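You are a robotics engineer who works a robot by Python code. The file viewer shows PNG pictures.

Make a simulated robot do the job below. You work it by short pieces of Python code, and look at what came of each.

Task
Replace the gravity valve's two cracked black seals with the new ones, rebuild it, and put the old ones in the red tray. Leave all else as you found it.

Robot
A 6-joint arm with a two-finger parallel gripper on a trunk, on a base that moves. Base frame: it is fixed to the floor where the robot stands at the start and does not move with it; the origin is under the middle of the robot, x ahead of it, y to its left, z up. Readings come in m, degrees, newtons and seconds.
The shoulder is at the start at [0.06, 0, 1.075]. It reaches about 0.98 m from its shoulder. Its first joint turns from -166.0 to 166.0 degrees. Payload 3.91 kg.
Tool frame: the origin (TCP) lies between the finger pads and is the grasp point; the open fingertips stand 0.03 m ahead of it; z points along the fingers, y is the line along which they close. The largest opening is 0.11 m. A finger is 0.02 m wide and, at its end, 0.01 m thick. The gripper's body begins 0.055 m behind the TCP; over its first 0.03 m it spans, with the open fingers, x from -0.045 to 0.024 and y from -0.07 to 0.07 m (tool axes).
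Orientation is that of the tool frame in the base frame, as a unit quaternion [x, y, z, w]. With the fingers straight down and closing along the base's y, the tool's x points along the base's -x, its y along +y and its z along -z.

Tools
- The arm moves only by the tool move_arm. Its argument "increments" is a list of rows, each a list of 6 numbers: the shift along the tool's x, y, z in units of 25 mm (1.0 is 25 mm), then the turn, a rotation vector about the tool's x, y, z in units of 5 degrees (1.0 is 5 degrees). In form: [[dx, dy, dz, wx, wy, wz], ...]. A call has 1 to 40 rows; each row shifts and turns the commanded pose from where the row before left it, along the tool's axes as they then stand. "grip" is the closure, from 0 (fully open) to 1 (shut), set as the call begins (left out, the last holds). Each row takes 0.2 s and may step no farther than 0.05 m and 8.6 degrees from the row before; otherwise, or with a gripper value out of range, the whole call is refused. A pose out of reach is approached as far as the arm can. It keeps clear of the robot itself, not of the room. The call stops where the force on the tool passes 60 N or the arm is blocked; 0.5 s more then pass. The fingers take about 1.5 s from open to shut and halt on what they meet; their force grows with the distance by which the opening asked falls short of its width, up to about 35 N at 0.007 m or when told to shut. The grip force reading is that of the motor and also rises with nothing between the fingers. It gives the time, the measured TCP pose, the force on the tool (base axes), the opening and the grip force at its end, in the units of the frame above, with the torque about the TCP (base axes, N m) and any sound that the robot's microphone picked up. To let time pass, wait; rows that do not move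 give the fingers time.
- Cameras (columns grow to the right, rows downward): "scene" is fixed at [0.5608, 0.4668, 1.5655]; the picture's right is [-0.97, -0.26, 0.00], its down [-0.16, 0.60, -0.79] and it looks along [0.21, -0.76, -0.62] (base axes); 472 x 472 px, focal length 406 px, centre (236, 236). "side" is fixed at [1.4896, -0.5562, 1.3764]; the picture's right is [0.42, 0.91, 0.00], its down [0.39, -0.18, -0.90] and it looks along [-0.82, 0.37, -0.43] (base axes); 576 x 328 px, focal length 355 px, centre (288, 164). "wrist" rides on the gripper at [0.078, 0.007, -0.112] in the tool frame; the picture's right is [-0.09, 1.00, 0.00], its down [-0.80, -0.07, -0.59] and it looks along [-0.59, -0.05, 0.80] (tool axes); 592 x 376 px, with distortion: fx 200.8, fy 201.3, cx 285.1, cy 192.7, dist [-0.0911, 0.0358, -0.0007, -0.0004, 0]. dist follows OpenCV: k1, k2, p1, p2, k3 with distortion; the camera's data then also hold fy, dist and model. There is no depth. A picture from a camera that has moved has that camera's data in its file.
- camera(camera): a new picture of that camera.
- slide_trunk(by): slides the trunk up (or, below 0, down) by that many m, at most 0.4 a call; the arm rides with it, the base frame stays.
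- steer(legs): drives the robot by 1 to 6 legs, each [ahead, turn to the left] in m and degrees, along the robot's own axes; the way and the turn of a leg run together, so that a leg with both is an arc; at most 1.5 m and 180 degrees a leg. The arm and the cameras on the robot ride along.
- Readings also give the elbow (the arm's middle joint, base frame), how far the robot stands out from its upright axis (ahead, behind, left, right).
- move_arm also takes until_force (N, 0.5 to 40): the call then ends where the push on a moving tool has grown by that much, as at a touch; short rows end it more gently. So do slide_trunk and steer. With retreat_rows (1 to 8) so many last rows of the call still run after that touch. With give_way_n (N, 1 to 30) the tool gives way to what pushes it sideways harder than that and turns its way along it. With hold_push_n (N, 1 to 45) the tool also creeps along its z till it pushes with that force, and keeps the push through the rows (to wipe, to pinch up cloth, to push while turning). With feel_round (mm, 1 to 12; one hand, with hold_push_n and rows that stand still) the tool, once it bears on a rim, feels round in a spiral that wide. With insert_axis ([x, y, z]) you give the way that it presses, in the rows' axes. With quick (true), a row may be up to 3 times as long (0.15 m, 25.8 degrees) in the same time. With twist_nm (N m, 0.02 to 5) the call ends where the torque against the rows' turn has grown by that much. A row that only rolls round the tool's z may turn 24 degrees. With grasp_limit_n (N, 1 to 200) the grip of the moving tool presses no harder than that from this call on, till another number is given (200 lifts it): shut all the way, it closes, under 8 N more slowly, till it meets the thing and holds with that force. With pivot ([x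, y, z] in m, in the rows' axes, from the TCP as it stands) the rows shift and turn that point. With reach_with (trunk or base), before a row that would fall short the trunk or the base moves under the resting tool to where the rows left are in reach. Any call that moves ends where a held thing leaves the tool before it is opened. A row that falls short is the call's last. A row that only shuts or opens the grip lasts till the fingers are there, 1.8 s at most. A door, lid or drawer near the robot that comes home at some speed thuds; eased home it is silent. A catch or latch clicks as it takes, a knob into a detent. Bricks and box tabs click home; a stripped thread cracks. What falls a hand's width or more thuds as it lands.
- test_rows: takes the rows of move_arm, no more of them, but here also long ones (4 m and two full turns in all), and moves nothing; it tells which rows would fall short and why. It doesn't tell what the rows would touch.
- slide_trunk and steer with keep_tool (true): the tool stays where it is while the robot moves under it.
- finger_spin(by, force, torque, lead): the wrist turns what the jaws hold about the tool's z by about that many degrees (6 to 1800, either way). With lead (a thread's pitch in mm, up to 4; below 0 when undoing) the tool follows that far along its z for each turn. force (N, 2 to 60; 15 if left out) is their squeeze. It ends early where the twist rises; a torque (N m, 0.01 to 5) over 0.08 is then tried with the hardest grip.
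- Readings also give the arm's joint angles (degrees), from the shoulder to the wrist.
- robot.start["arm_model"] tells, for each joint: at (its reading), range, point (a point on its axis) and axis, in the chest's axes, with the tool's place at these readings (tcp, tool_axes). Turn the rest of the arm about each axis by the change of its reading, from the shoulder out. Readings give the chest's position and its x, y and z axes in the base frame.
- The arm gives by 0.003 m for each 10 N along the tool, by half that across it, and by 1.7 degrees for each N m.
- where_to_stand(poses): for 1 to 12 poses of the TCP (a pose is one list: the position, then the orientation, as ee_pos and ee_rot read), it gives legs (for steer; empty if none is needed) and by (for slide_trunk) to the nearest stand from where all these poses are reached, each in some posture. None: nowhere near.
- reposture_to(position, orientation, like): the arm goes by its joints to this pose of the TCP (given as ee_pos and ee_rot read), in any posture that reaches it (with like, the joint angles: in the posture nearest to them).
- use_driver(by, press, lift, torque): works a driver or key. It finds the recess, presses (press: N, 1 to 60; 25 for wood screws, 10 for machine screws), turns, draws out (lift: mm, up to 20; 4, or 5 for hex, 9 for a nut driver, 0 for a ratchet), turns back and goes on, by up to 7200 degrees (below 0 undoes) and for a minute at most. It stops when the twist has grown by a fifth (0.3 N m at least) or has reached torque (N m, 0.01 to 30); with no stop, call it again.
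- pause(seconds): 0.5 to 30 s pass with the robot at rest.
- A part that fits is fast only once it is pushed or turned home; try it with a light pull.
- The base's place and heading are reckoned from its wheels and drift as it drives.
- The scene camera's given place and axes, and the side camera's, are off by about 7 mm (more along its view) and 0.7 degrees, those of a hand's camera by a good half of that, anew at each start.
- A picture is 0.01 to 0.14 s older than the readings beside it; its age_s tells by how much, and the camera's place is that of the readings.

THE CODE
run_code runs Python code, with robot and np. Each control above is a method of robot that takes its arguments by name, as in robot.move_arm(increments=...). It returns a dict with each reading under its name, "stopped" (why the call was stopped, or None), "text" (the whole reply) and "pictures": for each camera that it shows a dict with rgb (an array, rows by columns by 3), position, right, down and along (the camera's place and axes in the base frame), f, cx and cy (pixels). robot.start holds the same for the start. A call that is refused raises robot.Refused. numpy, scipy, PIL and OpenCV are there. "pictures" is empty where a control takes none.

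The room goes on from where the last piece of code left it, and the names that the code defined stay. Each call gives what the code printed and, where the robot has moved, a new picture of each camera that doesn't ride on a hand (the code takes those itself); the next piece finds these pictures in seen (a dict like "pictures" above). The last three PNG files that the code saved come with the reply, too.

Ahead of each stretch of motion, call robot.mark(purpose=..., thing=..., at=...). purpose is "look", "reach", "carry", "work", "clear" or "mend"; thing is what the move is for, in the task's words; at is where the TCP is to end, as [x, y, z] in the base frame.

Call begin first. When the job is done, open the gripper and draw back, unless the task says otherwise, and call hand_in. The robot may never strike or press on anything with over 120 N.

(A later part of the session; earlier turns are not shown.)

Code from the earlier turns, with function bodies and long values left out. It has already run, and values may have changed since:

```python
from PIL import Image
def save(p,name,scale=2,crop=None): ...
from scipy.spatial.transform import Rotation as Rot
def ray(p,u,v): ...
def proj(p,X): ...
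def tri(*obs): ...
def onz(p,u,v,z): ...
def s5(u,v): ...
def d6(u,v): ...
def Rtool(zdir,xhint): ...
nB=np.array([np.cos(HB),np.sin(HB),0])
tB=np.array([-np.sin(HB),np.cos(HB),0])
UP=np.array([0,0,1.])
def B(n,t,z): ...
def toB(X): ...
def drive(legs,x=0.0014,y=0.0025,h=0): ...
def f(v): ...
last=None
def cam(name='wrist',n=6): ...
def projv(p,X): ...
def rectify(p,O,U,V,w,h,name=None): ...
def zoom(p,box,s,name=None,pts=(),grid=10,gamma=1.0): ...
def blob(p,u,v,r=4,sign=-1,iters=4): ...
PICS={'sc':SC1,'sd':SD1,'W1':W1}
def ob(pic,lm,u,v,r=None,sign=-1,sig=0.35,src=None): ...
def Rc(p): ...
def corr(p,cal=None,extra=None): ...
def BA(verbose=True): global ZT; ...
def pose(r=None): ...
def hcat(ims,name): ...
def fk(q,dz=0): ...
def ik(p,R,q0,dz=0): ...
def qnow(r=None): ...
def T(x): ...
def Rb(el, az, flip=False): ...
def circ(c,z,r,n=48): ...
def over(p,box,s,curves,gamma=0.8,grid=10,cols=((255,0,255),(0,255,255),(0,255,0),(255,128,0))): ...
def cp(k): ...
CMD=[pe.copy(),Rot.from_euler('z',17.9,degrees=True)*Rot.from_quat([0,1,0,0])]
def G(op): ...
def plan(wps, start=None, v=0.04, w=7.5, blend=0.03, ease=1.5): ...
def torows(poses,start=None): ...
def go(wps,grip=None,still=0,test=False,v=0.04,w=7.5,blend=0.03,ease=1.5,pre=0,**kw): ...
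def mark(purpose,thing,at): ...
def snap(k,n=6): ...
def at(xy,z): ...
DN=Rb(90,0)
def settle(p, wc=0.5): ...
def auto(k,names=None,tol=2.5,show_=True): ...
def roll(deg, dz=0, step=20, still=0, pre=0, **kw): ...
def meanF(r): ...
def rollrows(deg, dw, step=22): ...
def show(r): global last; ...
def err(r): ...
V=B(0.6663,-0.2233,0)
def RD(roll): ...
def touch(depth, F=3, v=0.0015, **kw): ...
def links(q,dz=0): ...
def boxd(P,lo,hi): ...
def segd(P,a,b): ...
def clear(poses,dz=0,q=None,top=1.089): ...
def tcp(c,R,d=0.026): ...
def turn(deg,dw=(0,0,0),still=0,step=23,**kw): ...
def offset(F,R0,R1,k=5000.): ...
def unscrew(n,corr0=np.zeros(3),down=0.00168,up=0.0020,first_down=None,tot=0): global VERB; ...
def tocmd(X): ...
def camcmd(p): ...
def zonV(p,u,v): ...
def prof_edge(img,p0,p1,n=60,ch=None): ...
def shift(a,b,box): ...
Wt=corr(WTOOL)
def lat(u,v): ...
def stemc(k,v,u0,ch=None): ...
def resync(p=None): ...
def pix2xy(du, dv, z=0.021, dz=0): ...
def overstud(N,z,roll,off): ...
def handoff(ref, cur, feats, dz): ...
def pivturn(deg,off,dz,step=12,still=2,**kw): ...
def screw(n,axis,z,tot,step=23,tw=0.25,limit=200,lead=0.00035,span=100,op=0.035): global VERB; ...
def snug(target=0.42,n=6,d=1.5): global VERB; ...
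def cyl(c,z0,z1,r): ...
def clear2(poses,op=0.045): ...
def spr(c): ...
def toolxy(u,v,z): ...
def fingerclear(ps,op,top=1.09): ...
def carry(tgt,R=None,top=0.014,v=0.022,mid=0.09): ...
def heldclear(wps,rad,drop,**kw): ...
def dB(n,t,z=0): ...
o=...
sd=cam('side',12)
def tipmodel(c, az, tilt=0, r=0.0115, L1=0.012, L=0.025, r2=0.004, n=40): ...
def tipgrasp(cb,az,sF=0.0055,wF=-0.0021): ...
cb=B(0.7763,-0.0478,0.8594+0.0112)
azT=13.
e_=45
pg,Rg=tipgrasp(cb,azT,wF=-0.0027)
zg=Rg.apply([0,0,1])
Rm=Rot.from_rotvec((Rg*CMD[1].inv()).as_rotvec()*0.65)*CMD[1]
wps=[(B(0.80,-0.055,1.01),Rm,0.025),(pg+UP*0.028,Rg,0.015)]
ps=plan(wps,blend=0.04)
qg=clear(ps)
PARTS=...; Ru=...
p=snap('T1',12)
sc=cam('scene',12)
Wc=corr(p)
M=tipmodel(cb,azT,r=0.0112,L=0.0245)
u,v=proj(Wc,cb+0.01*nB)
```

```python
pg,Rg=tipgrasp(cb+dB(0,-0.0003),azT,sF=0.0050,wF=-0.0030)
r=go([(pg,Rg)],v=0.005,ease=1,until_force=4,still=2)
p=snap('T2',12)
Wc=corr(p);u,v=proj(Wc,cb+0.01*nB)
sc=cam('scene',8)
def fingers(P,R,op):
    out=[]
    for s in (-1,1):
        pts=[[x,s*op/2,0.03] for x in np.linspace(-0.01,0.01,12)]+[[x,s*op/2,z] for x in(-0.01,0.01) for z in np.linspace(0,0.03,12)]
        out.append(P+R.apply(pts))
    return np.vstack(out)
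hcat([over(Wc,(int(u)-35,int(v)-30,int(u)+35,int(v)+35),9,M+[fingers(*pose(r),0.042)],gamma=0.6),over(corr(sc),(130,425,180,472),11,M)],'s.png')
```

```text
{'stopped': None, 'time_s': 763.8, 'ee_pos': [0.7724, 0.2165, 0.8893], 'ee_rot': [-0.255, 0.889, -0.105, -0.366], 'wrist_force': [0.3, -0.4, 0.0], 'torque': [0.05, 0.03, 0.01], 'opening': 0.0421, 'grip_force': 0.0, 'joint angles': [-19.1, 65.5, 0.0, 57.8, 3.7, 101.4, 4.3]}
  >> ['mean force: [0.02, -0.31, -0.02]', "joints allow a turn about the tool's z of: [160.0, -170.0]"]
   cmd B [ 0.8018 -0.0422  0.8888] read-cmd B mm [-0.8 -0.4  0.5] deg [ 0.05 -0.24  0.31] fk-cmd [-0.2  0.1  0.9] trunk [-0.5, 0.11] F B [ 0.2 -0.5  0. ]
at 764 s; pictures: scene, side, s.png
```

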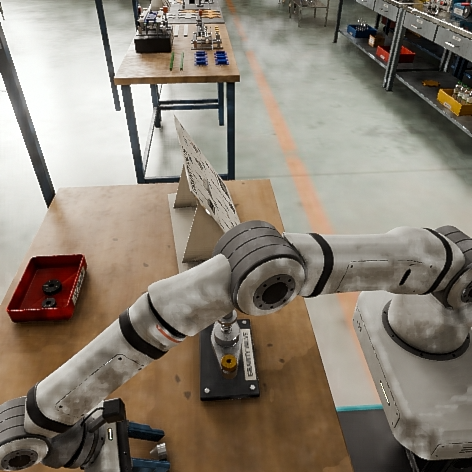

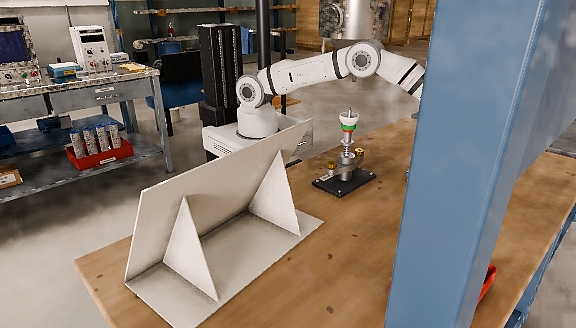

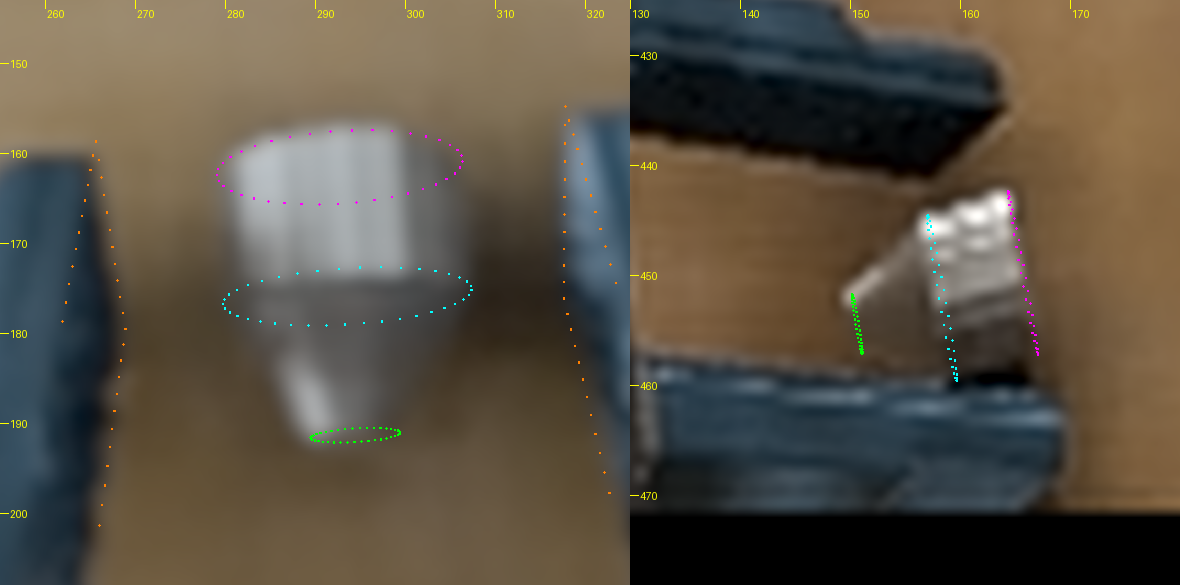

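```python
r=go([],grip=1.0,still=3,grasp_limit_n=18)
snap('T3',8)
r=go([(CMD[0]+UP*0.015,Rg)],v=0.004,ease=1,still=2)
snap('T4',8)
print(shift(PICS['T2'],PICS['T3'],(282,152,303,195)),shift(PICS['T3'],PICS['T4'],(282,152,303,195)))
hcat([zoom(PICS[k],(265,145,320,205),7,gamma=0.7) for k in ['T2','T3','T4']],'w.png')
```

```text
{'stopped': None, 'time_s': 765.6, 'ee_pos': [0.7721, 0.2167, 0.8891], 'ee_rot': [-0.255, 0.888, -0.105, -0.368], 'wrist_force': [0.2, -0.7, 1.7], 'torque': [0.01, 0.01, -0.01], 'opening': 0.0202, 'grip_force': 17.2, 'joint angles': [-19.1, 65.6, 0.0, 57.6, 3.7, 101.6, 4.3]}
  >> ['mean force: [-0.27, -0.24, 0.24]', "joints allow a turn about the tool's z of: [160.0, -170.0]"]
   cmd B [ 0.8018 -0.0422  0.8888] read-cmd B mm [-1.  -0.1  0.3] deg [0.07 0.02 0.32] fk-cmd [0.1 0.1 1.1] trunk [-0.5, 0.11] F B [-0.  -0.7  1.7]
{'stopped': None, 'time_s': 767.1, 'ee_pos': [0.7717, 0.2164, 0.9041], 'ee_rot': [-0.255, 0.888, -0.105, -0.367], 'wrist_force': [0.0, -0.8, -0.1], 'torque': [-0.02, 0.01, 0.01], 'opening': 0.0202, 'grip_force': 17.2, 'joint angles': [-19.1, 64.1, 0.0, 58.4, 3.7, 102.3, 4.4]}
  >> ['mean force: [-0.01, -0.35, -0.44]', "joints allow a turn about the tool's z of: [160.0, -170.0]"]
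   cmd B [ 0.8018 -0.0422  0.9038] read-cmd B mm [-1.5 -0.2  0.3] deg [ 0.06 -0.09  0.33] fk-cmd [-1.3 -0.4 -0. ] trunk [-0.5, 0.11] F B [-0.3 -0.8 -0.1]
(0.37, 0.51, 0.86) (0.26, 0.11, 0.86)
at 767 s; pictures: scene, side, w.png
```

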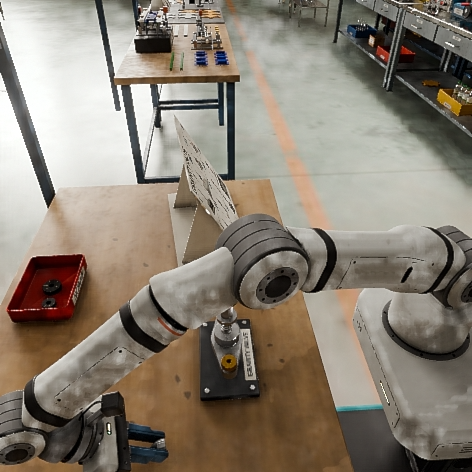

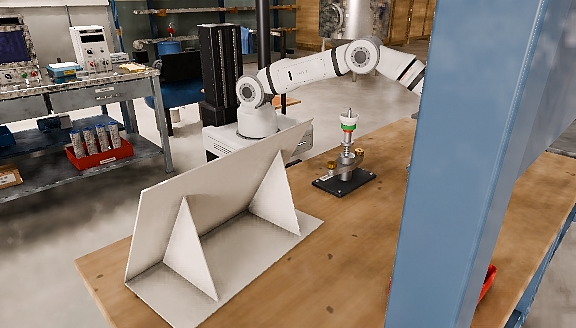

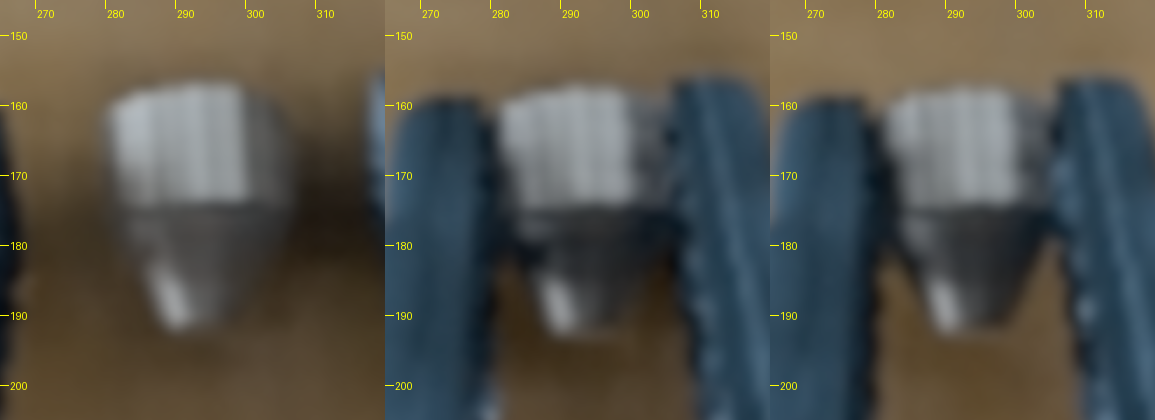

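```python
hT_=np.cos(np.radians(azT))*nB+np.sin(np.radians(azT))*tB
bT=Rg.inv().apply(cb+hT_*0.0002-(pg+UP*0.0004));bT[1]=0;aT=Rg.inv().apply(hT_);print(bT,aT)
pivT=bT+aT*0.008
Ru=Rb(45,-40);print(Ru.apply(aT))
rv=(Ru*Rg.inv()).as_rotvec();c0=CMD[0]+Rg.apply(pivT);print(toB(c0))
N=26;wt=np.minimum(1,np.minimum(np.arange(N)+1,N-np.arange(N))/3);S=np.cumsum(wt)/wt.sum()
ps=[]
for s in S:
    R=Rot.from_rotvec(rv*s)*Rg;c=c0-UP*0.009*max(0,(s-0.5)/0.5)**2;ps.append((c-R.apply(pivT),R))
low=[min((P+R.apply([[0.01,0.02,0.03],[-0.01,0.02,0.03],[0.01,-0.02,0.03],[-0.01,-0.02,0.03]]))[:,2]) for P,R in ps];print(np.round((np.array(low)-0.8594)*1000,1))
clear(ps);rows=torows(ps);print(robot.test_rows(increments=rows)['text'])
Pset=at(c0,0.8594)
mark('mend','tip',Pset-Ru.apply(bT))
r=show(robot.move_arm(increments=rows+[[0.]*6]*2))
if not r['stopped']: CMD[:]=[ps[-1][0].copy(),ps[-1][1]]
err(r)
p=snap('T5',10);sc=cam('scene',8)
print(shift(PICS['T4'],p,(282,152,303,195)))
M=tipmodel(CMD[0]+Ru.apply(bT),0,90,r=0.0112,L1=0.013,L=0.0255)
u,v=proj(corr(sc),c0)
hcat([zoom(PICS['T4'],(265,145,320,205),7,gamma=0.7),over(corr(p),(265,145,320,205),7,M,gamma=0.7),over(corr(sc),(int(u)-22,int(v)-25,int(u)+22,int(v)+20),9,M)],'w.png')
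```

```text
[0.0052 0.     0.0315] [-0.7071 -0.     -0.7071]
[-0.  0.  1.]
[ 0.7844 -0.0462  0.8852]
[16.  15.8 15.6 15.4 15.3 15.3 15.5 15.6 15.9 16.3 16.7 17.3 17.9 17.1 16.4 15.5 14.7 13.8 12.8 11.9 10.8  9.8  8.7  7.6  6.8  6.5]
  n 26 stem mm {'upper': 105, 'fore': 130, 'wrist': 190, 'body': 146, 'box': 192, 'cam': 177} sign 285 upper ikerr 0 qmin [-38.  37.  59. -76.  37.   5.] qmax [-19.  63. 113.   4. 101. 142.] dq [ 2.  3.  4.  7.  5. 10.]
every row is in reach
{'stopped': None, 'time_s': 772.8, 'ee_pos': [0.738, 0.2149, 0.8942], 'ee_rot': [0.17, 0.908, -0.07, 0.377], 'wrist_force': [-0.7, -0.4, -0.8], 'torque': [-0.01, -0.02, 0.01], 'opening': 0.0202, 'grip_force': 17.3, 'joint angles': [-37.8, 40.6, 0.0, 113.1, -76.1, 45.4, 142.7]}
  >> ['mean force: [-0.36, 0.09, -0.65]', "joints allow a turn about the tool's z of: [30.0, -310.0]"]
   cmd B [ 0.7701 -0.0343  0.8941] read-cmd B mm [-2.2  1.2  0.1] deg [-0.01 -0.1   0.12] fk-cmd [-1.5  1.5  0.6] trunk [-0.5, 0.11] F B [-0.8 -0.2 -0.8]
('far', np.int64(2), np.int64(-6))
at 773 s; pictures: scene, side, w.png
```

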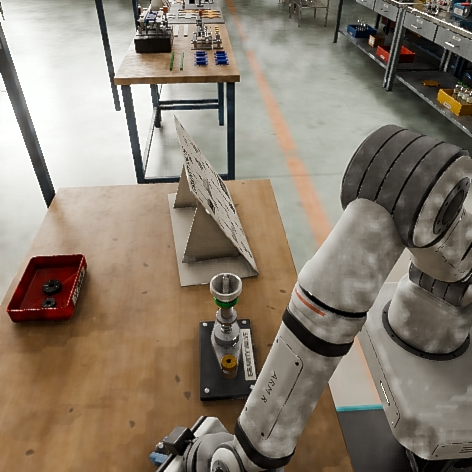

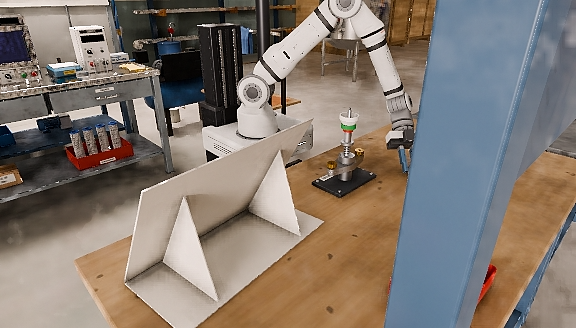

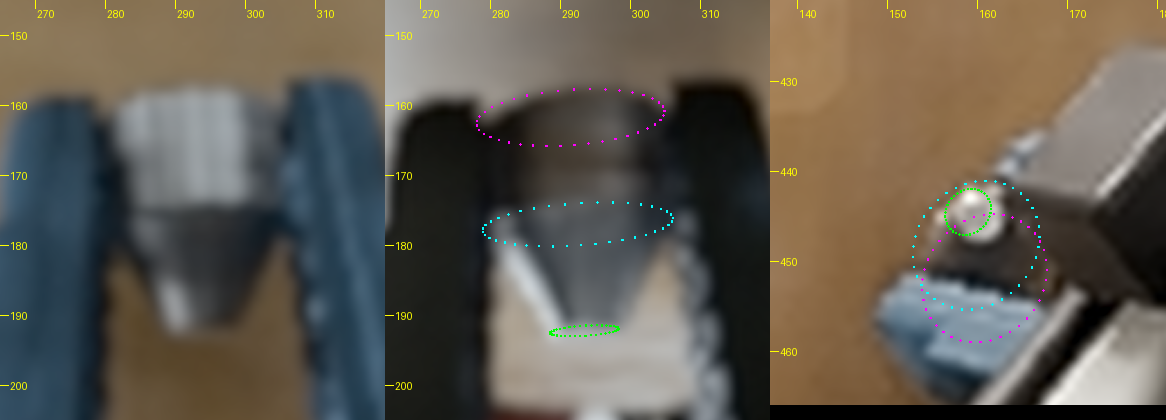

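```python
r=touch(0.0065,F=3,v=0.0015,still=2)
r=go([],grip=G(0.040),still=3)
p=snap('T6',10);sc=cam('scene',8)
ct=CMD[0]+Ru.apply(bT)+dB(-0.0018,0.0013)
M=tipmodel(at(ct,0.8594),0,90,r=0.0112,L1=0.013,L=0.0255)
hcat([over(corr(p),(255,140,330,205),7,M,gamma=0.7),over(corr(sc),(int(u)-22,int(v)-25,int(u)+22,int(v)+20),10,M)],'w.png');print(toB(ct))
```

```text
{'stopped': None, 'time_s': 774.4, 'ee_pos': [0.7377, 0.2161, 0.8881], 'ee_rot': [0.17, 0.908, -0.07, 0.377], 'wrist_force': [-0.1, -1.0, 0.4], 'torque': [0.0, 0.01, -0.02], 'opening': 0.0202, 'grip_force': 16.8, 'joint angles': [-37.7, 41.3, 0.0, 113.0, -76.8, 45.1, 143.5]}
  >> ['mean force: [-0.08, -0.1, -0.08]', "joints allow a turn about the tool's z of: [30.0, -310.0]"]
   cmd B [ 0.7701 -0.0343  0.8876] read-cmd B mm [-2.1  2.5  0.5] deg [-0.01 -0.1   0.12] fk-cmd [-0.8  1.2  1.4] trunk [-0.5, 0.11] F B [-0.4 -0.9  0.4]
{'stopped': None, 'time_s': 775.6, 'ee_pos': [0.7375, 0.2161, 0.8881], 'ee_rot': [0.17, 0.908, -0.07, 0.377], 'wrist_force': [-0.9, 0.0, 0.4], 'torque': [0.02, 0.02, 0.01], 'opening': 0.0397, 'grip_force': 0.1, 'joint angles': [-37.7, 41.3, 0.0, 113.0, -76.8, 45.1, 143.5]}
  >> ['mean force: [-0.55, -0.48, 0.68]', "joints allow a turn about the tool's z of: [30.0, -310.0]"]
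   cmd B [ 0.7701 -0.0343  0.8876] read-cmd B mm [-2.2  2.5  0.5] deg [-0.01 -0.1   0.12] fk-cmd [-0.8  1.2  1.3] trunk [-0.5, 0.11] F B [-0.9  0.3  0.4]
[ 0.7826 -0.0449  0.8617]
at 776 s; pictures: scene, side, w.png
```

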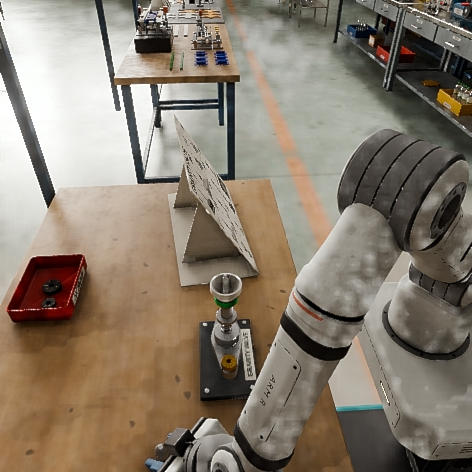

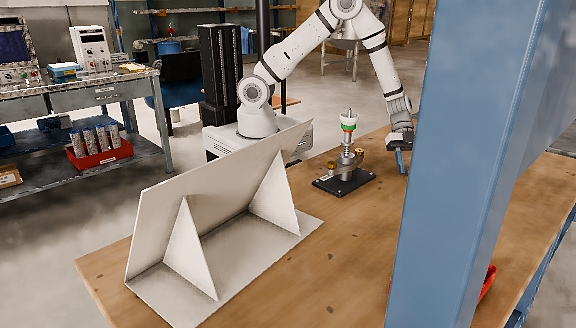

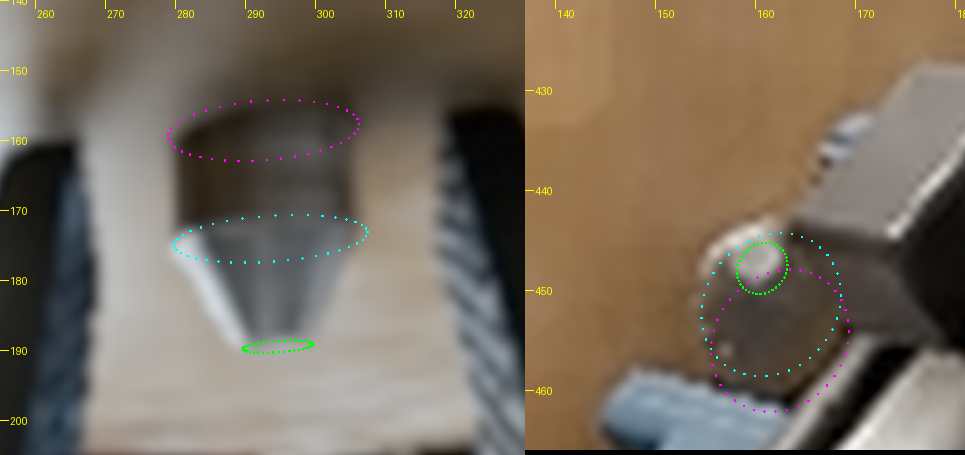

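```python
Ptip=B(0.7832,-0.0455,0)
R1=Rb(60,-35)
wps=[(at(Ptip,0.893)-R1.apply([0,0,0.03]),R1,0.012),(at(Ptip,0.925),RD(-5),0.012),(at(Ptip,0.918),RD(-40),0.012)]
ps=plan(wps,blend=0.012,w=7);clear(ps)
tp=np.vstack(tipmodel(at(Ptip,0.8594),0,90,r=0.0112,L1=0.013,L=0.0255));m=9
for P,R in plan(wps,blend=0.012,w=2):
    X=R.inv().apply(tp-P);m=min(m,boxd(X,[-0.01,0.02,-0.055],[0.01,0.04,0.03]),boxd(X,[-0.01,-0.04,-0.055],[0.01,-0.02,0.03]))
print(m);assert m>0.005
mark('mend','tip',at(Ptip,0.891))
r=go(wps,blend=0.012,w=7,still=2)
p=snap('T7',10)
M=tipmodel(at(Ptip,0.8594),0,90,r=0.0112,L1=0.013,L=0.0255)
over(corr(p),(255,130,330,195),9,M,gamma=0.7).save('w.png')
```

```text
n 16 stem mm {'upper': 231, 'fore': 135, 'wrist': 163, 'body': 130, 'box': 188, 'cam': 97} sign 301 cam ikerr 0 qmin [-37.  33. 101. -75.  29. -20.] qmax [-21.  40. 113.  -0.  43. 140.] dq [ 2.  3.  2. 10.  4. 17.]
0.008638650970595803
{'stopped': None, 'time_s': 779.3, 'ee_pos': [0.7544, 0.2087, 0.9177], 'ee_rot': [-0.49, 0.872, 0.002, 0.0], 'wrist_force': [0.6, 0.0, 0.1], 'torque': [0.02, 0.01, 0.02], 'opening': 0.0397, 'grip_force': 0.0, 'joint angles': [-20.8, 36.8, 0.0, 101.0, 0.2, 42.1, -20.0]}
  >> ['mean force: [-0.14, -0.25, -0.15]', "joints allow a turn about the tool's z of: [190.0, -150.0]"]
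   cmd B [ 0.7832 -0.0455  0.918 ] read-cmd B mm [-1.7  1.3 -0.3] deg [ 0.23  0.04 -0.03] fk-cmd [-0.9  0.9  1.1] trunk [-0.5, 0.11] F B [ 0.6 -0.2  0.1]
at 779 s; pictures: scene, side, w.png
```

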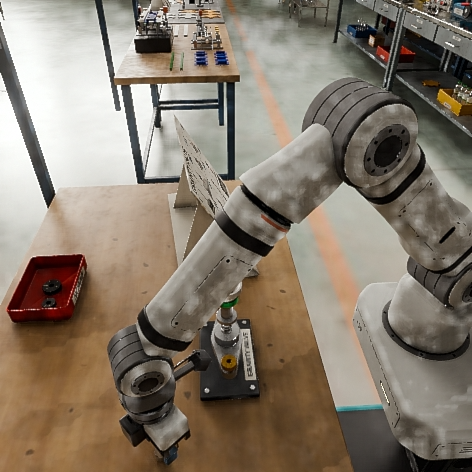

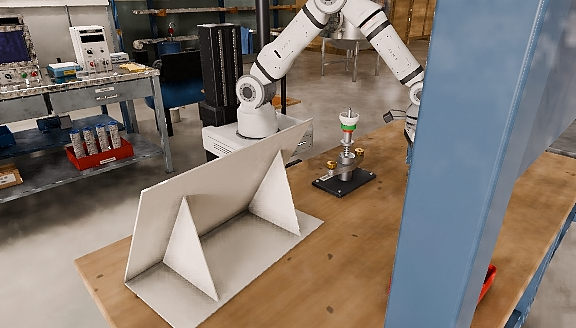

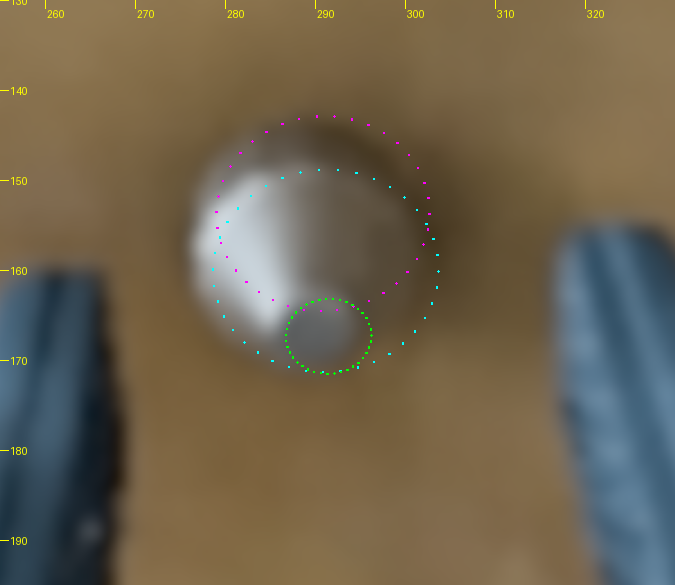

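```python
a=toolxy(289.5,166.7,0.9185-0.885);b=toolxy(293.3,181,0.8935-0.885);print(a,b)
d=RD(-40).apply(np.r_[(a-b*0.7)/1000,0]);print(toB(d)*1000)
r=go([(at(Ptip+d,0.905),RD(-40),0.006),(at(Ptip+d,0.8902),RD(-40),0.004)],blend=0.005,ease=1,until_force=4,still=2)
p=snap('T8',10)
ims=[]
c=np.linspace(0,2*np.pi,48)
for k,zt in (('tip_dn',0.8933),('T8',0.8908)):
    q=dict(Wt);q['rgb']=PICS[k]['rgb']
    ims.append(over(q,(265,140,320,200),9,[np.c_[0.0007+rr*np.cos(c),rr*np.sin(c),np.full(48,zt-0.8594-s)] for rr,s in((0.0112,0),(0.0112,0.013),(0.004,0.0255))],gamma=0.7))
hcat(ims,'w.png')
```

```text
[-0.4814 -2.4255] [1.2168 0.1668]
[ 2.6554 -1.0906  0.    ]
{'stopped': None, 'time_s': 781.4, 'ee_pos': [0.758, 0.2091, 0.8905], 'ee_rot': [-0.49, 0.872, 0.002, 0.0], 'wrist_force': [-0.1, 0.7, -0.6], 'torque': [-0.01, -0.04, 0.0], 'opening': 0.0397, 'grip_force': 0.0, 'joint angles': [-20.6, 39.8, 0.0, 100.9, 0.2, 39.3, -20.1]}
  >> ['mean force: [0.1, -0.32, -0.27]', "joints allow a turn about the tool's z of: [190.0, -150.0]"]
   cmd B [ 0.7859 -0.0466  0.8902] read-cmd B mm [-0.8  1.6  0.3] deg [ 0.23  0.04 -0.03] fk-cmd [-1.1  0.8  0.7] trunk [-0.5, 0.11] F B [ 0.1  0.7 -0.6]
at 781 s; pictures: scene, side, w.png
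```

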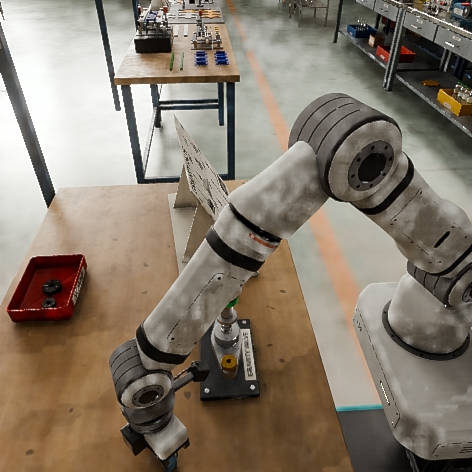

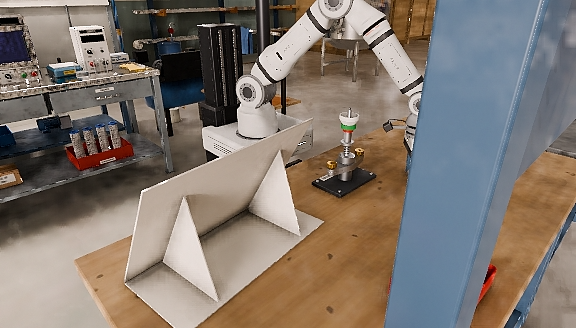

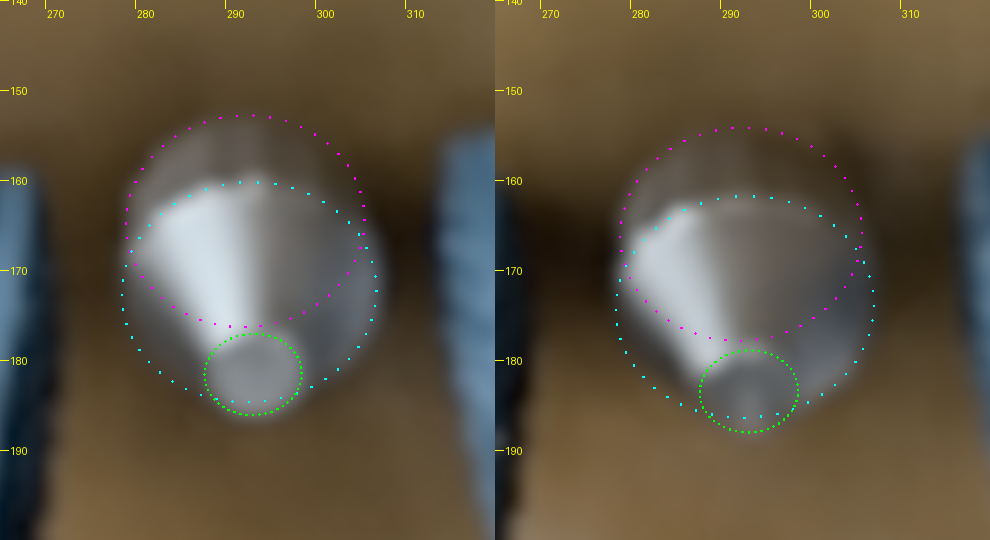

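```python
r=go([],grip=1.0,still=4,grasp_limit_n=26)
snap('T9',8)
mark('carry','tip',at(V,1.121))
p0=CMD[0].copy()
r=go([(at(p0,0.94),RD(-50))],v=0.007,ease=2,still=1)
snap('T10',8)
print(shift(PICS['T8'],PICS['T9'],(282,156,304,190)),shift(PICS['T9'],PICS['T10'],(282,156,304,190)))
hcat([zoom(PICS[k],(265,145,320,205),7,gamma=0.7) for k in ['T8','T9','T10']],'w.png')
```

```text
{'stopped': None, 'time_s': 783.1, 'ee_pos': [0.7579, 0.2093, 0.8902], 'ee_rot': [-0.49, 0.872, 0.002, 0.0], 'wrist_force': [-0.3, 0.4, 0.5], 'torque': [0.01, 0.0, -0.02], 'opening': 0.0204, 'grip_force': 21.1, 'joint angles': [-20.7, 39.9, 0.0, 100.9, 0.2, 39.2, -20.1]}
  >> ['mean force: [-0.17, -0.08, 0.22]', "joints allow a turn about the tool's z of: [190.0, -150.0]"]
   cmd B [ 0.7859 -0.0466  0.8902] read-cmd B mm [-0.9  1.8  0. ] deg [ 0.23  0.04 -0.03] fk-cmd [-1.4  1.7 -0.3] trunk [-0.5, 0.11] F B [-0.2  0.5  0.5]
{'stopped': None, 'time_s': 785.7, 'ee_pos': [0.7564, 0.2088, 0.9398], 'ee_rot': [-0.564, 0.826, 0.001, 0.0], 'wrist_force': [0.7, -0.2, -0.3], 'torque': [0.0, 0.01, 0.03], 'opening': 0.0204, 'grip_force': 21.1, 'joint angles': [-20.7, 35.0, 0.0, 100.1, 0.2, 44.9, -30.1]}
  >> ["joints allow a turn about the tool's z of: [200.0, -140.0]"]
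   cmd B [ 0.7859 -0.0466  0.94  ] read-cmd B mm [-2.4  1.9 -0.2] deg [ 0.11  0.03 -0.05] fk-cmd [-1.8  1.6  0.7] trunk [-0.5, 0.11] F B [ 0.6 -0.4 -0.3]
(0.23, 0.26, 0.75) (0.21, -0.08, 0.91)
at 786 s; pictures: scene, side, w.png
```

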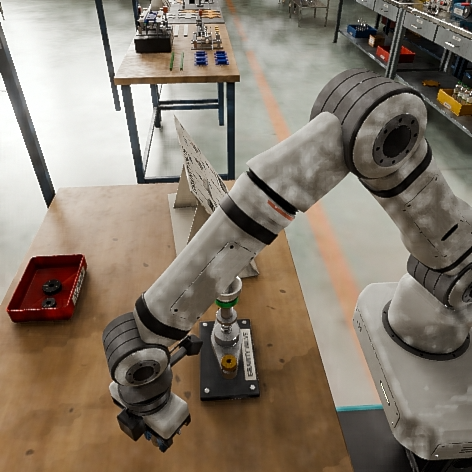

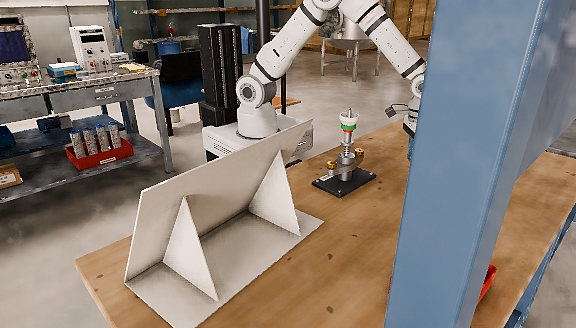

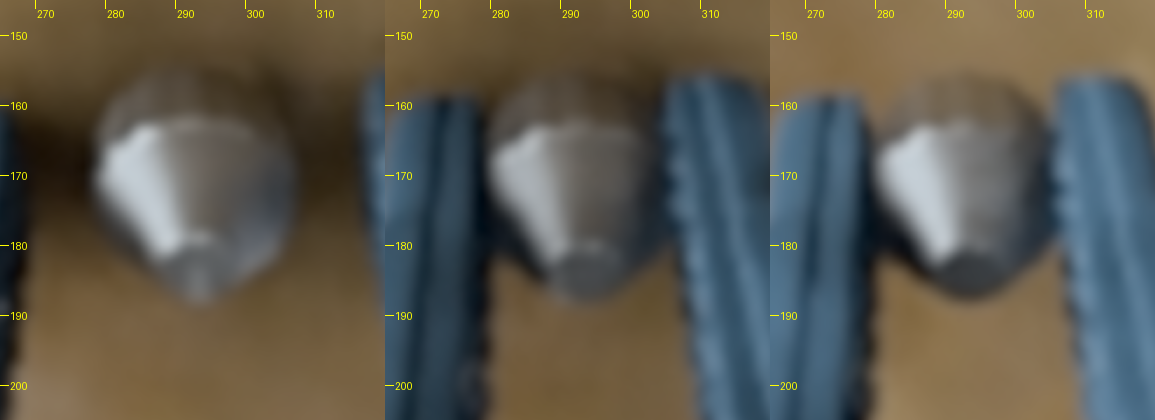

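```python
CMD[0]=CMD[0]+dB(-0.0015,0.0012)
p0=CMD[0].copy();tgt=at(V,1.1345)
d=tgt-p0;d[2]=0;dh=d/np.linalg.norm(d)
wps=[(at(p0+dh*0.075,1.11),RD(-115),0.009),(at(tgt-dh*0.055,1.147),RD(-142),0.009),(tgt,RD(-160),0.008)]
hc=heldclear(wps,0.012,0.032,blend=0.04);print(hc)
ps=plan(wps,blend=0.04,ease=2);clear(ps);print(len(ps))
assert min(hc)>9 and len(ps)<=39
r=go(wps,blend=0.04,ease=2,still=1)
p=snap('tip_over',10)
print('part',shift(PICS['T10'],p,(282,156,304,190)))
hcat([zoom(PICS[k],(250,105,335,195),4.4) for k in ['W6','tip_over','tipfree']],'w.png')
sc=cam('scene',8);sd=cam('side',8)
M=tipmodel(at(V,1.1345-0.031),0,90,r=0.0112,L1=0.013,L=0.0255)
o=[over(corr(sc),(200,245,250,305),10,M+[circ(V,1.067,0.027)]),over(corr(sd),(330,80,370,140),10,M+[circ(V,1.067,0.027)])]
hcat(o,'s.png')
```

```text
(np.float64(12.5), np.float64(11.8))
  n 40 stem mm {'upper': 239, 'fore': 143, 'wrist': 139, 'body': 88, 'box': 102, 'cam': 67} sign 163 body ikerr 0 qmin [ -21.    2.  100.   -0.   45. -159.] qmax [ -2.  35. 115.  -0.  65. -31.] dq [1. 1. 1. 0. 1. 4.]
40
Traceback (most recent call last):
  File "code145", line 7, in <module>
    assert min(hc)>9 and len(ps)<=39
           ^^^^^^^^^^^^^^^^^^^^^^^^^
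AssertionError
at 786 s; pictures: none, as the robot has not moved
```

```python
wps=[(w[0],w[1],w[2]*1.05) for w in wps]
ps=plan(wps,blend=0.04,ease=2);print(len(ps))
r=go(wps,blend=0.04,ease=2,still=1)
p=snap('tip_over',10)
print('part',shift(PICS['T10'],p,(282,156,304,190)))
hcat([zoom(PICS[k],(250,105,335,195),4.4) for k in ['W6','tip_over','tipfree']],'w.png')
sc=cam('scene',8);sd=cam('side',8)
M=tipmodel(at(V,1.1345-0.031),0,90,r=0.0112,L1=0.013,L=0.0255)
o=[over(corr(sc),(200,245,250,305),10,M+[circ(V,1.067,0.027)]),over(corr(sd),(330,80,370,140),10,M+[circ(V,1.067,0.027)])]
hcat(o,'s.png')
```

```text
38
{'stopped': 'stopped in row 7: the held thing left the tool; the commanded pose is now the measured one', 'time_s': 787.3, 'ee_pos': [0.7546, 0.1938, 0.972], 'ee_rot': [-0.649, 0.761, 0.002, 0.002], 'wrist_force': [-0.8, -0.2, -0.7], 'torque': [0.03, -0.01, 0.0], 'opening': 0.0001, 'grip_force': 21.9, 'joint angles': [-19.7, 30.9, 0.0, 101.6, 0.2, 47.4, -43.4]}
  >> ["joints allow a turn about the tool's z of: [210.0, -130.0]", 'stopped in row 7: the held thing left the tool; the commanded pose is now the measured one']
   cmd B [ 0.6663 -0.2233  1.1345] read-cmd B mm [ 110.6  164.9 -162.5] deg [  0.33   0.16 -97.78] fk-cmd [ 109.8  165.5 -162.7] trunk [-0.5, 0.11] F B [-0.8  0.1 -0.7]
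   !! STOPPED: CMD reset to reading
part ('far', np.int64(-6), np.int64(-2))
at 787 s; pictures: scene, side, w.png, s.png
```

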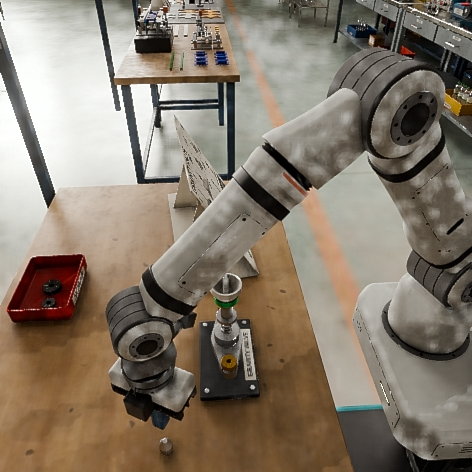

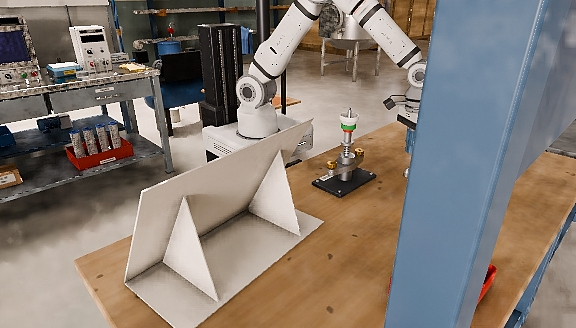

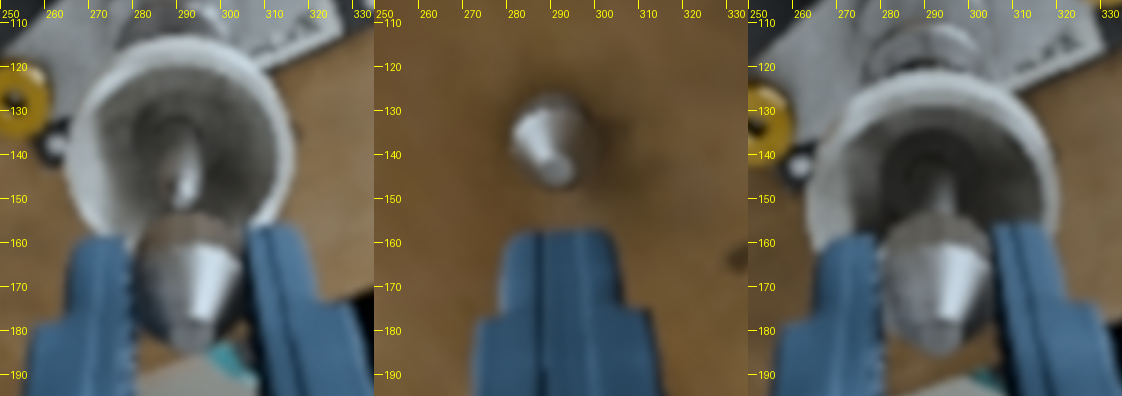

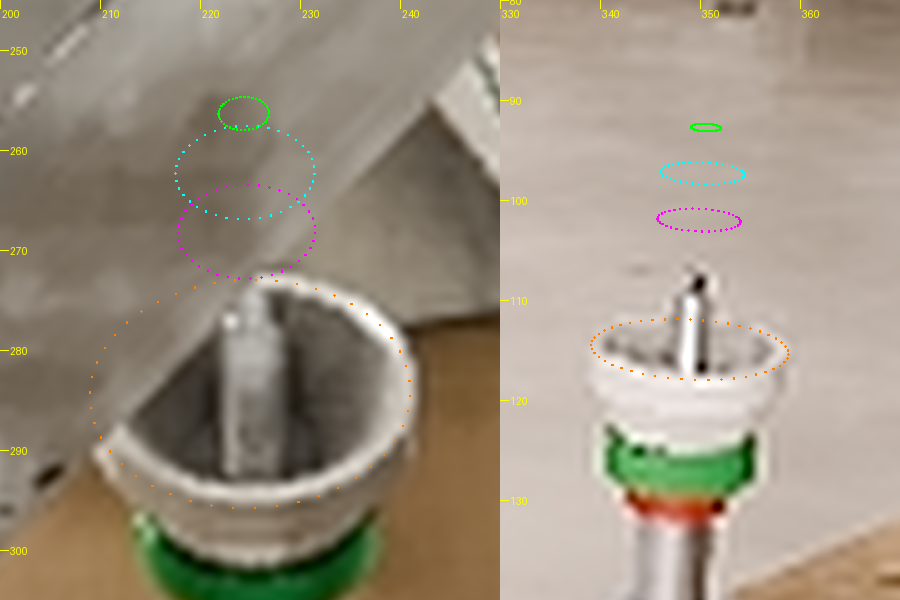

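```python
import linecache
ks=sorted([k for k in linecache.cache if k.startswith('code') and k[4:].isdigit()],key=lambda k:int(k[4:]))
print(len(ks))
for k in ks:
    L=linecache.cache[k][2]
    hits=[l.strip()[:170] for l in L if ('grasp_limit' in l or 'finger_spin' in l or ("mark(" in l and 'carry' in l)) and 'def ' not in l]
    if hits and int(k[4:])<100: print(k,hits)
```

```text
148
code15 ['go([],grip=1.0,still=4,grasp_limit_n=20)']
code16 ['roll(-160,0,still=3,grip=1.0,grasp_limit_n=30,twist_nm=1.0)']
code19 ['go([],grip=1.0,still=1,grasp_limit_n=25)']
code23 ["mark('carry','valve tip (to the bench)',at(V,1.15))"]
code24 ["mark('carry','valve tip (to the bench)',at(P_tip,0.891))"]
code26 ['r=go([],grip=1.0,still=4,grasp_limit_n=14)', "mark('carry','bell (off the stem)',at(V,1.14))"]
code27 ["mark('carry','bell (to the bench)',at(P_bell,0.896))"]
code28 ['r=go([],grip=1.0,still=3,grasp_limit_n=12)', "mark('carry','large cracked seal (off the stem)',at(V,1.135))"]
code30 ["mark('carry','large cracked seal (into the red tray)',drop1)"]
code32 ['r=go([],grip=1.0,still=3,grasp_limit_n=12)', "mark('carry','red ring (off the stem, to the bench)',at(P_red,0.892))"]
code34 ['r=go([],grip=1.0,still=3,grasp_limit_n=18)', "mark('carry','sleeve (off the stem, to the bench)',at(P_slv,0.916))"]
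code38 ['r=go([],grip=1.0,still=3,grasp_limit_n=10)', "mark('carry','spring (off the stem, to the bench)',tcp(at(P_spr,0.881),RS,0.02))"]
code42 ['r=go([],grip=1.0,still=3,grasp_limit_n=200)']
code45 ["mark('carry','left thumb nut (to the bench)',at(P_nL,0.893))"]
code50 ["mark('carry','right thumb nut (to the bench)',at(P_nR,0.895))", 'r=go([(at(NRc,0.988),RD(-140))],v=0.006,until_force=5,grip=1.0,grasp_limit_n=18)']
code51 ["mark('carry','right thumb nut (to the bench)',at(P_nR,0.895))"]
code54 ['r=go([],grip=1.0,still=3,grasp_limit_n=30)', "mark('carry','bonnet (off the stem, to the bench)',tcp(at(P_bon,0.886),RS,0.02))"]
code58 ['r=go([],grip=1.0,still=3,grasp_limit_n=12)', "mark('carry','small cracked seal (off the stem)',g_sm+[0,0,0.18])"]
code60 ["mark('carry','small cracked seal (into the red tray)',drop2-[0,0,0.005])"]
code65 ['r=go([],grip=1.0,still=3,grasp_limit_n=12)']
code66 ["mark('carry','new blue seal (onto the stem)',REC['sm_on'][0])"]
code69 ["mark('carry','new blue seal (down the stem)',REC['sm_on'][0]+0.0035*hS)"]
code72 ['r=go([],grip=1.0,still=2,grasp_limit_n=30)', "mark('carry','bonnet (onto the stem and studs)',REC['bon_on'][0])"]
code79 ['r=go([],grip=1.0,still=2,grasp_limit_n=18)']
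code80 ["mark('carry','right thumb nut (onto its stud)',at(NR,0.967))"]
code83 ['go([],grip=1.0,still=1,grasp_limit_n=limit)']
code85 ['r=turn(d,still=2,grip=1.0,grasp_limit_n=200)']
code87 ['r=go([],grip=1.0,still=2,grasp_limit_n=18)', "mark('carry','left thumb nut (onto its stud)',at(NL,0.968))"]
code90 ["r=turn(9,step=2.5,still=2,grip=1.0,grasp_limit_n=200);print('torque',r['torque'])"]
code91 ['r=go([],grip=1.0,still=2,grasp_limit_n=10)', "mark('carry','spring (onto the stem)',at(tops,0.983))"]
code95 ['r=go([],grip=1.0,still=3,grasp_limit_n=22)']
at 787 s; pictures: none, as the robot has not moved
```

```python
CMD[:]=list(pose(last));resync(p)
Rnow=CMD[1];print(np.degrees((DN.inv()*Rnow).as_rotvec()))
sc=cam('scene',8)
A=onz(corr(p),292.0,143.3,0.885);print(toB(A))
u,v=proj(corr(sc),A);h=blob(sc,u,v,r=3,sign=1);Bq=onz(corr(sc),h[0],h[1],0.885);print(toB(Bq))
Ptip=at((A+Bq)/2,0)
M=tipmodel(at(Ptip,0.8594),0,90,r=0.0112,L1=0.013,L=0.0255)
hcat([over(corr(p),(270,115,315,160),11,M,gamma=0.7),over(corr(sc),(int(u)-20,int(v)-18,int(u)+20,int(v)+22),12,M)],'s.png')
wps=[(at(Ptip,0.935),RD(-140),0.01),(at(Ptip,0.918),RD(-160),0.01)]
clear(plan(wps,blend=0.01,w=8));PARTS0=PARTS;PARTS={k:PARTS0[k] for k in ('nutL','boss','plate')};clear2(plan(wps,blend=0.01,w=8)+[(at(Ptip,0.89),RD(-160))]);PARTS=PARTS0
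clear([(at(Ptip,z),RD(-160)) for z in np.linspace(0.89,1.14,10)])
```

```text
resync mm [-0.2  0.6 -0.5] deg [-0.01 -0.06 -0.  ]
[ -0.1608  -0.3277 -62.2166]
[ 0.7774 -0.0548  0.885 ]
[ 0.7785 -0.0584  0.885 ]
  n 14 stem mm {'upper': 234, 'fore': 125, 'wrist': 153, 'body': 120, 'box': 168, 'cam': 80} sign 268 cam ikerr 0 qmin [ -20.   31.  102.   -0.   41. -141.] qmax [-20.  36. 103.  -0.  47. -47.] dq [0. 1. 1. 0. 1. 8.]
  parts mm {'nutL': 64, 'boss': 97, 'plate': 56} lowest body z 0.945
  n 10 stem mm {'upper': 221, 'fore': 116, 'wrist': 154, 'body': 121, 'box': 168, 'cam': 167} sign 305 fore ikerr 0 qmin [ -20.   21.   89.   -0.   38. -141.] qmax [ -20.   39.  103.   -0.   70. -141.] dq [0. 3. 3. 0. 4. 0.]
at 787 s; pictures: s.png
```

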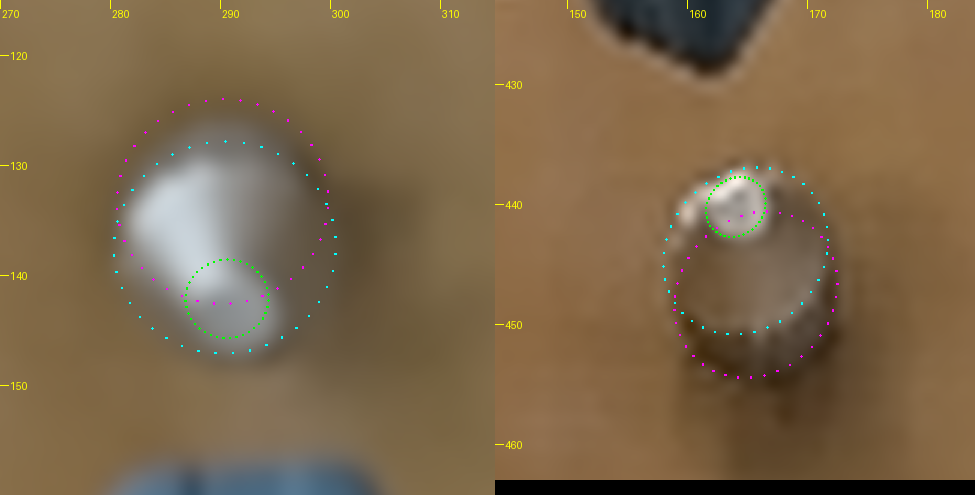

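```python
Ptip=at(0.65*A+0.35*Bq,0)
wps=[(at(Ptip,0.935),RD(-140),0.01),(at(Ptip,0.918),RD(-160),0.01)]
mark('mend','tip',at(Ptip,0.891))
r=go(wps,blend=0.01,w=8,grip=G(0.040),still=2)
p=snap('U1',10)
q=dict(Wt);q['rgb']=p['rgb'];c=np.linspace(0,2*np.pi,48)
def intool(q,zt,x=0.0007,y=0,box=(265,130,320,190)):
    return over(q,box,9,[np.c_[x+rr*np.cos(c),y+rr*np.sin(c),np.full(48,zt-s)] for rr,s in((0.0112,0),(0.0112,0.013),(0.004,0.0255))],gamma=0.7)
intool(q,0.9183-0.8594).save('w.png')
```

```text
{'stopped': None, 'time_s': 790.6, 'ee_pos': [0.7545, 0.1966, 0.918], 'ee_rot': [1.0, -0.009, 0.001, 0.003], 'wrist_force': [-0.5, -0.5, -0.5], 'torque': [-0.03, -0.02, 0.02], 'opening': 0.0399, 'grip_force': 0.1, 'joint angles': [-20.0, 36.0, 0.0, 102.7, -0.4, 41.4, -140.6]}
  >> ['mean force: [0.4, 0.02, 0.25]', "joints allow a turn about the tool's z of: [310.0, -30.0]"]
   cmd B [ 0.7778 -0.0561  0.918 ] read-cmd B mm [-0.1  0.4  0. ] deg [-0.36  0.01  0.27] fk-cmd [-0.8 -0.1  0.5] trunk [-0.5, 0.11] F B [-0.6 -0.3 -0.5]
at 791 s; pictures: scene, side, w.png
```

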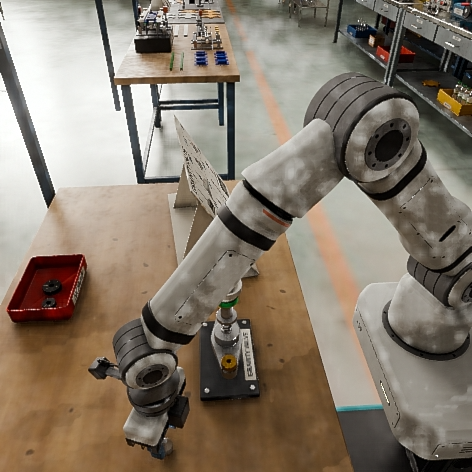

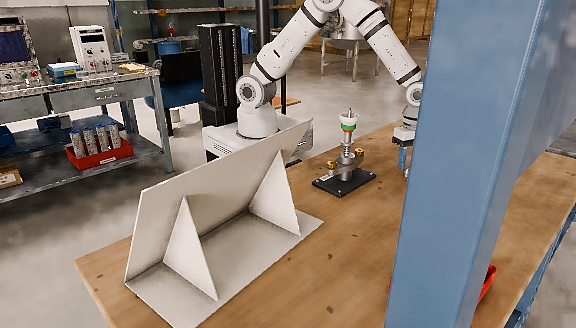

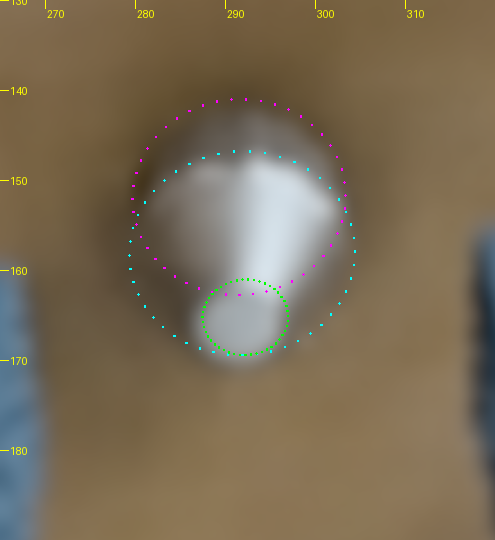

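```python
a=toolxy(291.5,166.0,0.9183-0.885);print(a)
d=RD(-160).apply(np.r_[(a-np.array([0.5,0]))/1000,0])
r=go([(at(Ptip+d,0.905),RD(-160),0.006),(at(Ptip+d,0.8900),RD(-160),0.004)],blend=0.005,ease=1,until_force=4,still=1)
p=snap('U2',8)
r=go([],grip=1.0,still=4,grasp_limit_n=200)
p=snap('U3',8)
ims=[]
for k in ('U2','U3'):
    q=dict(Wt);q['rgb']=PICS[k]['rgb'];ims.append(intool(q,0.8905-0.8594,box=(265,140,320,200)))
hcat(ims,'w.png');print(shift(PICS['U2'],p,(282,156,304,190)))
```

```text
[ 0.1557 -0.6875]
{'stopped': None, 'time_s': 792.4, 'ee_pos': [0.7543, 0.1983, 0.8903], 'ee_rot': [1.0, -0.01, 0.001, 0.003], 'wrist_force': [-0.6, -0.7, -0.4], 'torque': [0.01, 0.02, 0.0], 'opening': 0.0399, 'grip_force': 0.1, 'joint angles': [-20.0, 38.8, 0.0, 103.0, -0.4, 38.3, -140.5]}
  >> ["joints allow a turn about the tool's z of: [310.0, -30.0]"]
   cmd B [ 0.7777 -0.0553  0.89  ] read-cmd B mm [0.4 1.3 0.3] deg [-0.36  0.01  0.15] fk-cmd [-0.4 -0.7  0.9] trunk [-0.5, 0.11] F B [-0.8 -0.5 -0.4]
{'stopped': None, 'time_s': 793.8, 'ee_pos': [0.7544, 0.1986, 0.8902], 'ee_rot': [1.0, -0.01, 0.001, 0.002], 'wrist_force': [-0.9, -0.4, 0.9], 'torque': [0.06, 0.02, -0.05], 'opening': 0.02, 'grip_force': 35.3, 'joint angles': [-20.0, 38.9, 0.0, 103.0, -0.3, 38.2, -140.5]}
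  >> ['mean force: [0.08, 0.43, 0.43]', "joints allow a turn about the tool's z of: [310.0, -30.0]"]
   cmd B [ 0.7777 -0.0553  0.89  ] read-cmd B mm [0.6 1.6 0.2] deg [-0.25 -0.03  0.15] fk-cmd [-0.4 -0.5 -0.1] trunk [-0.5, 0.11] F B [-1.  -0.1  0.9]
(0.53, 0.18, 0.76)
at 794 s; pictures: scene, side, w.png
```

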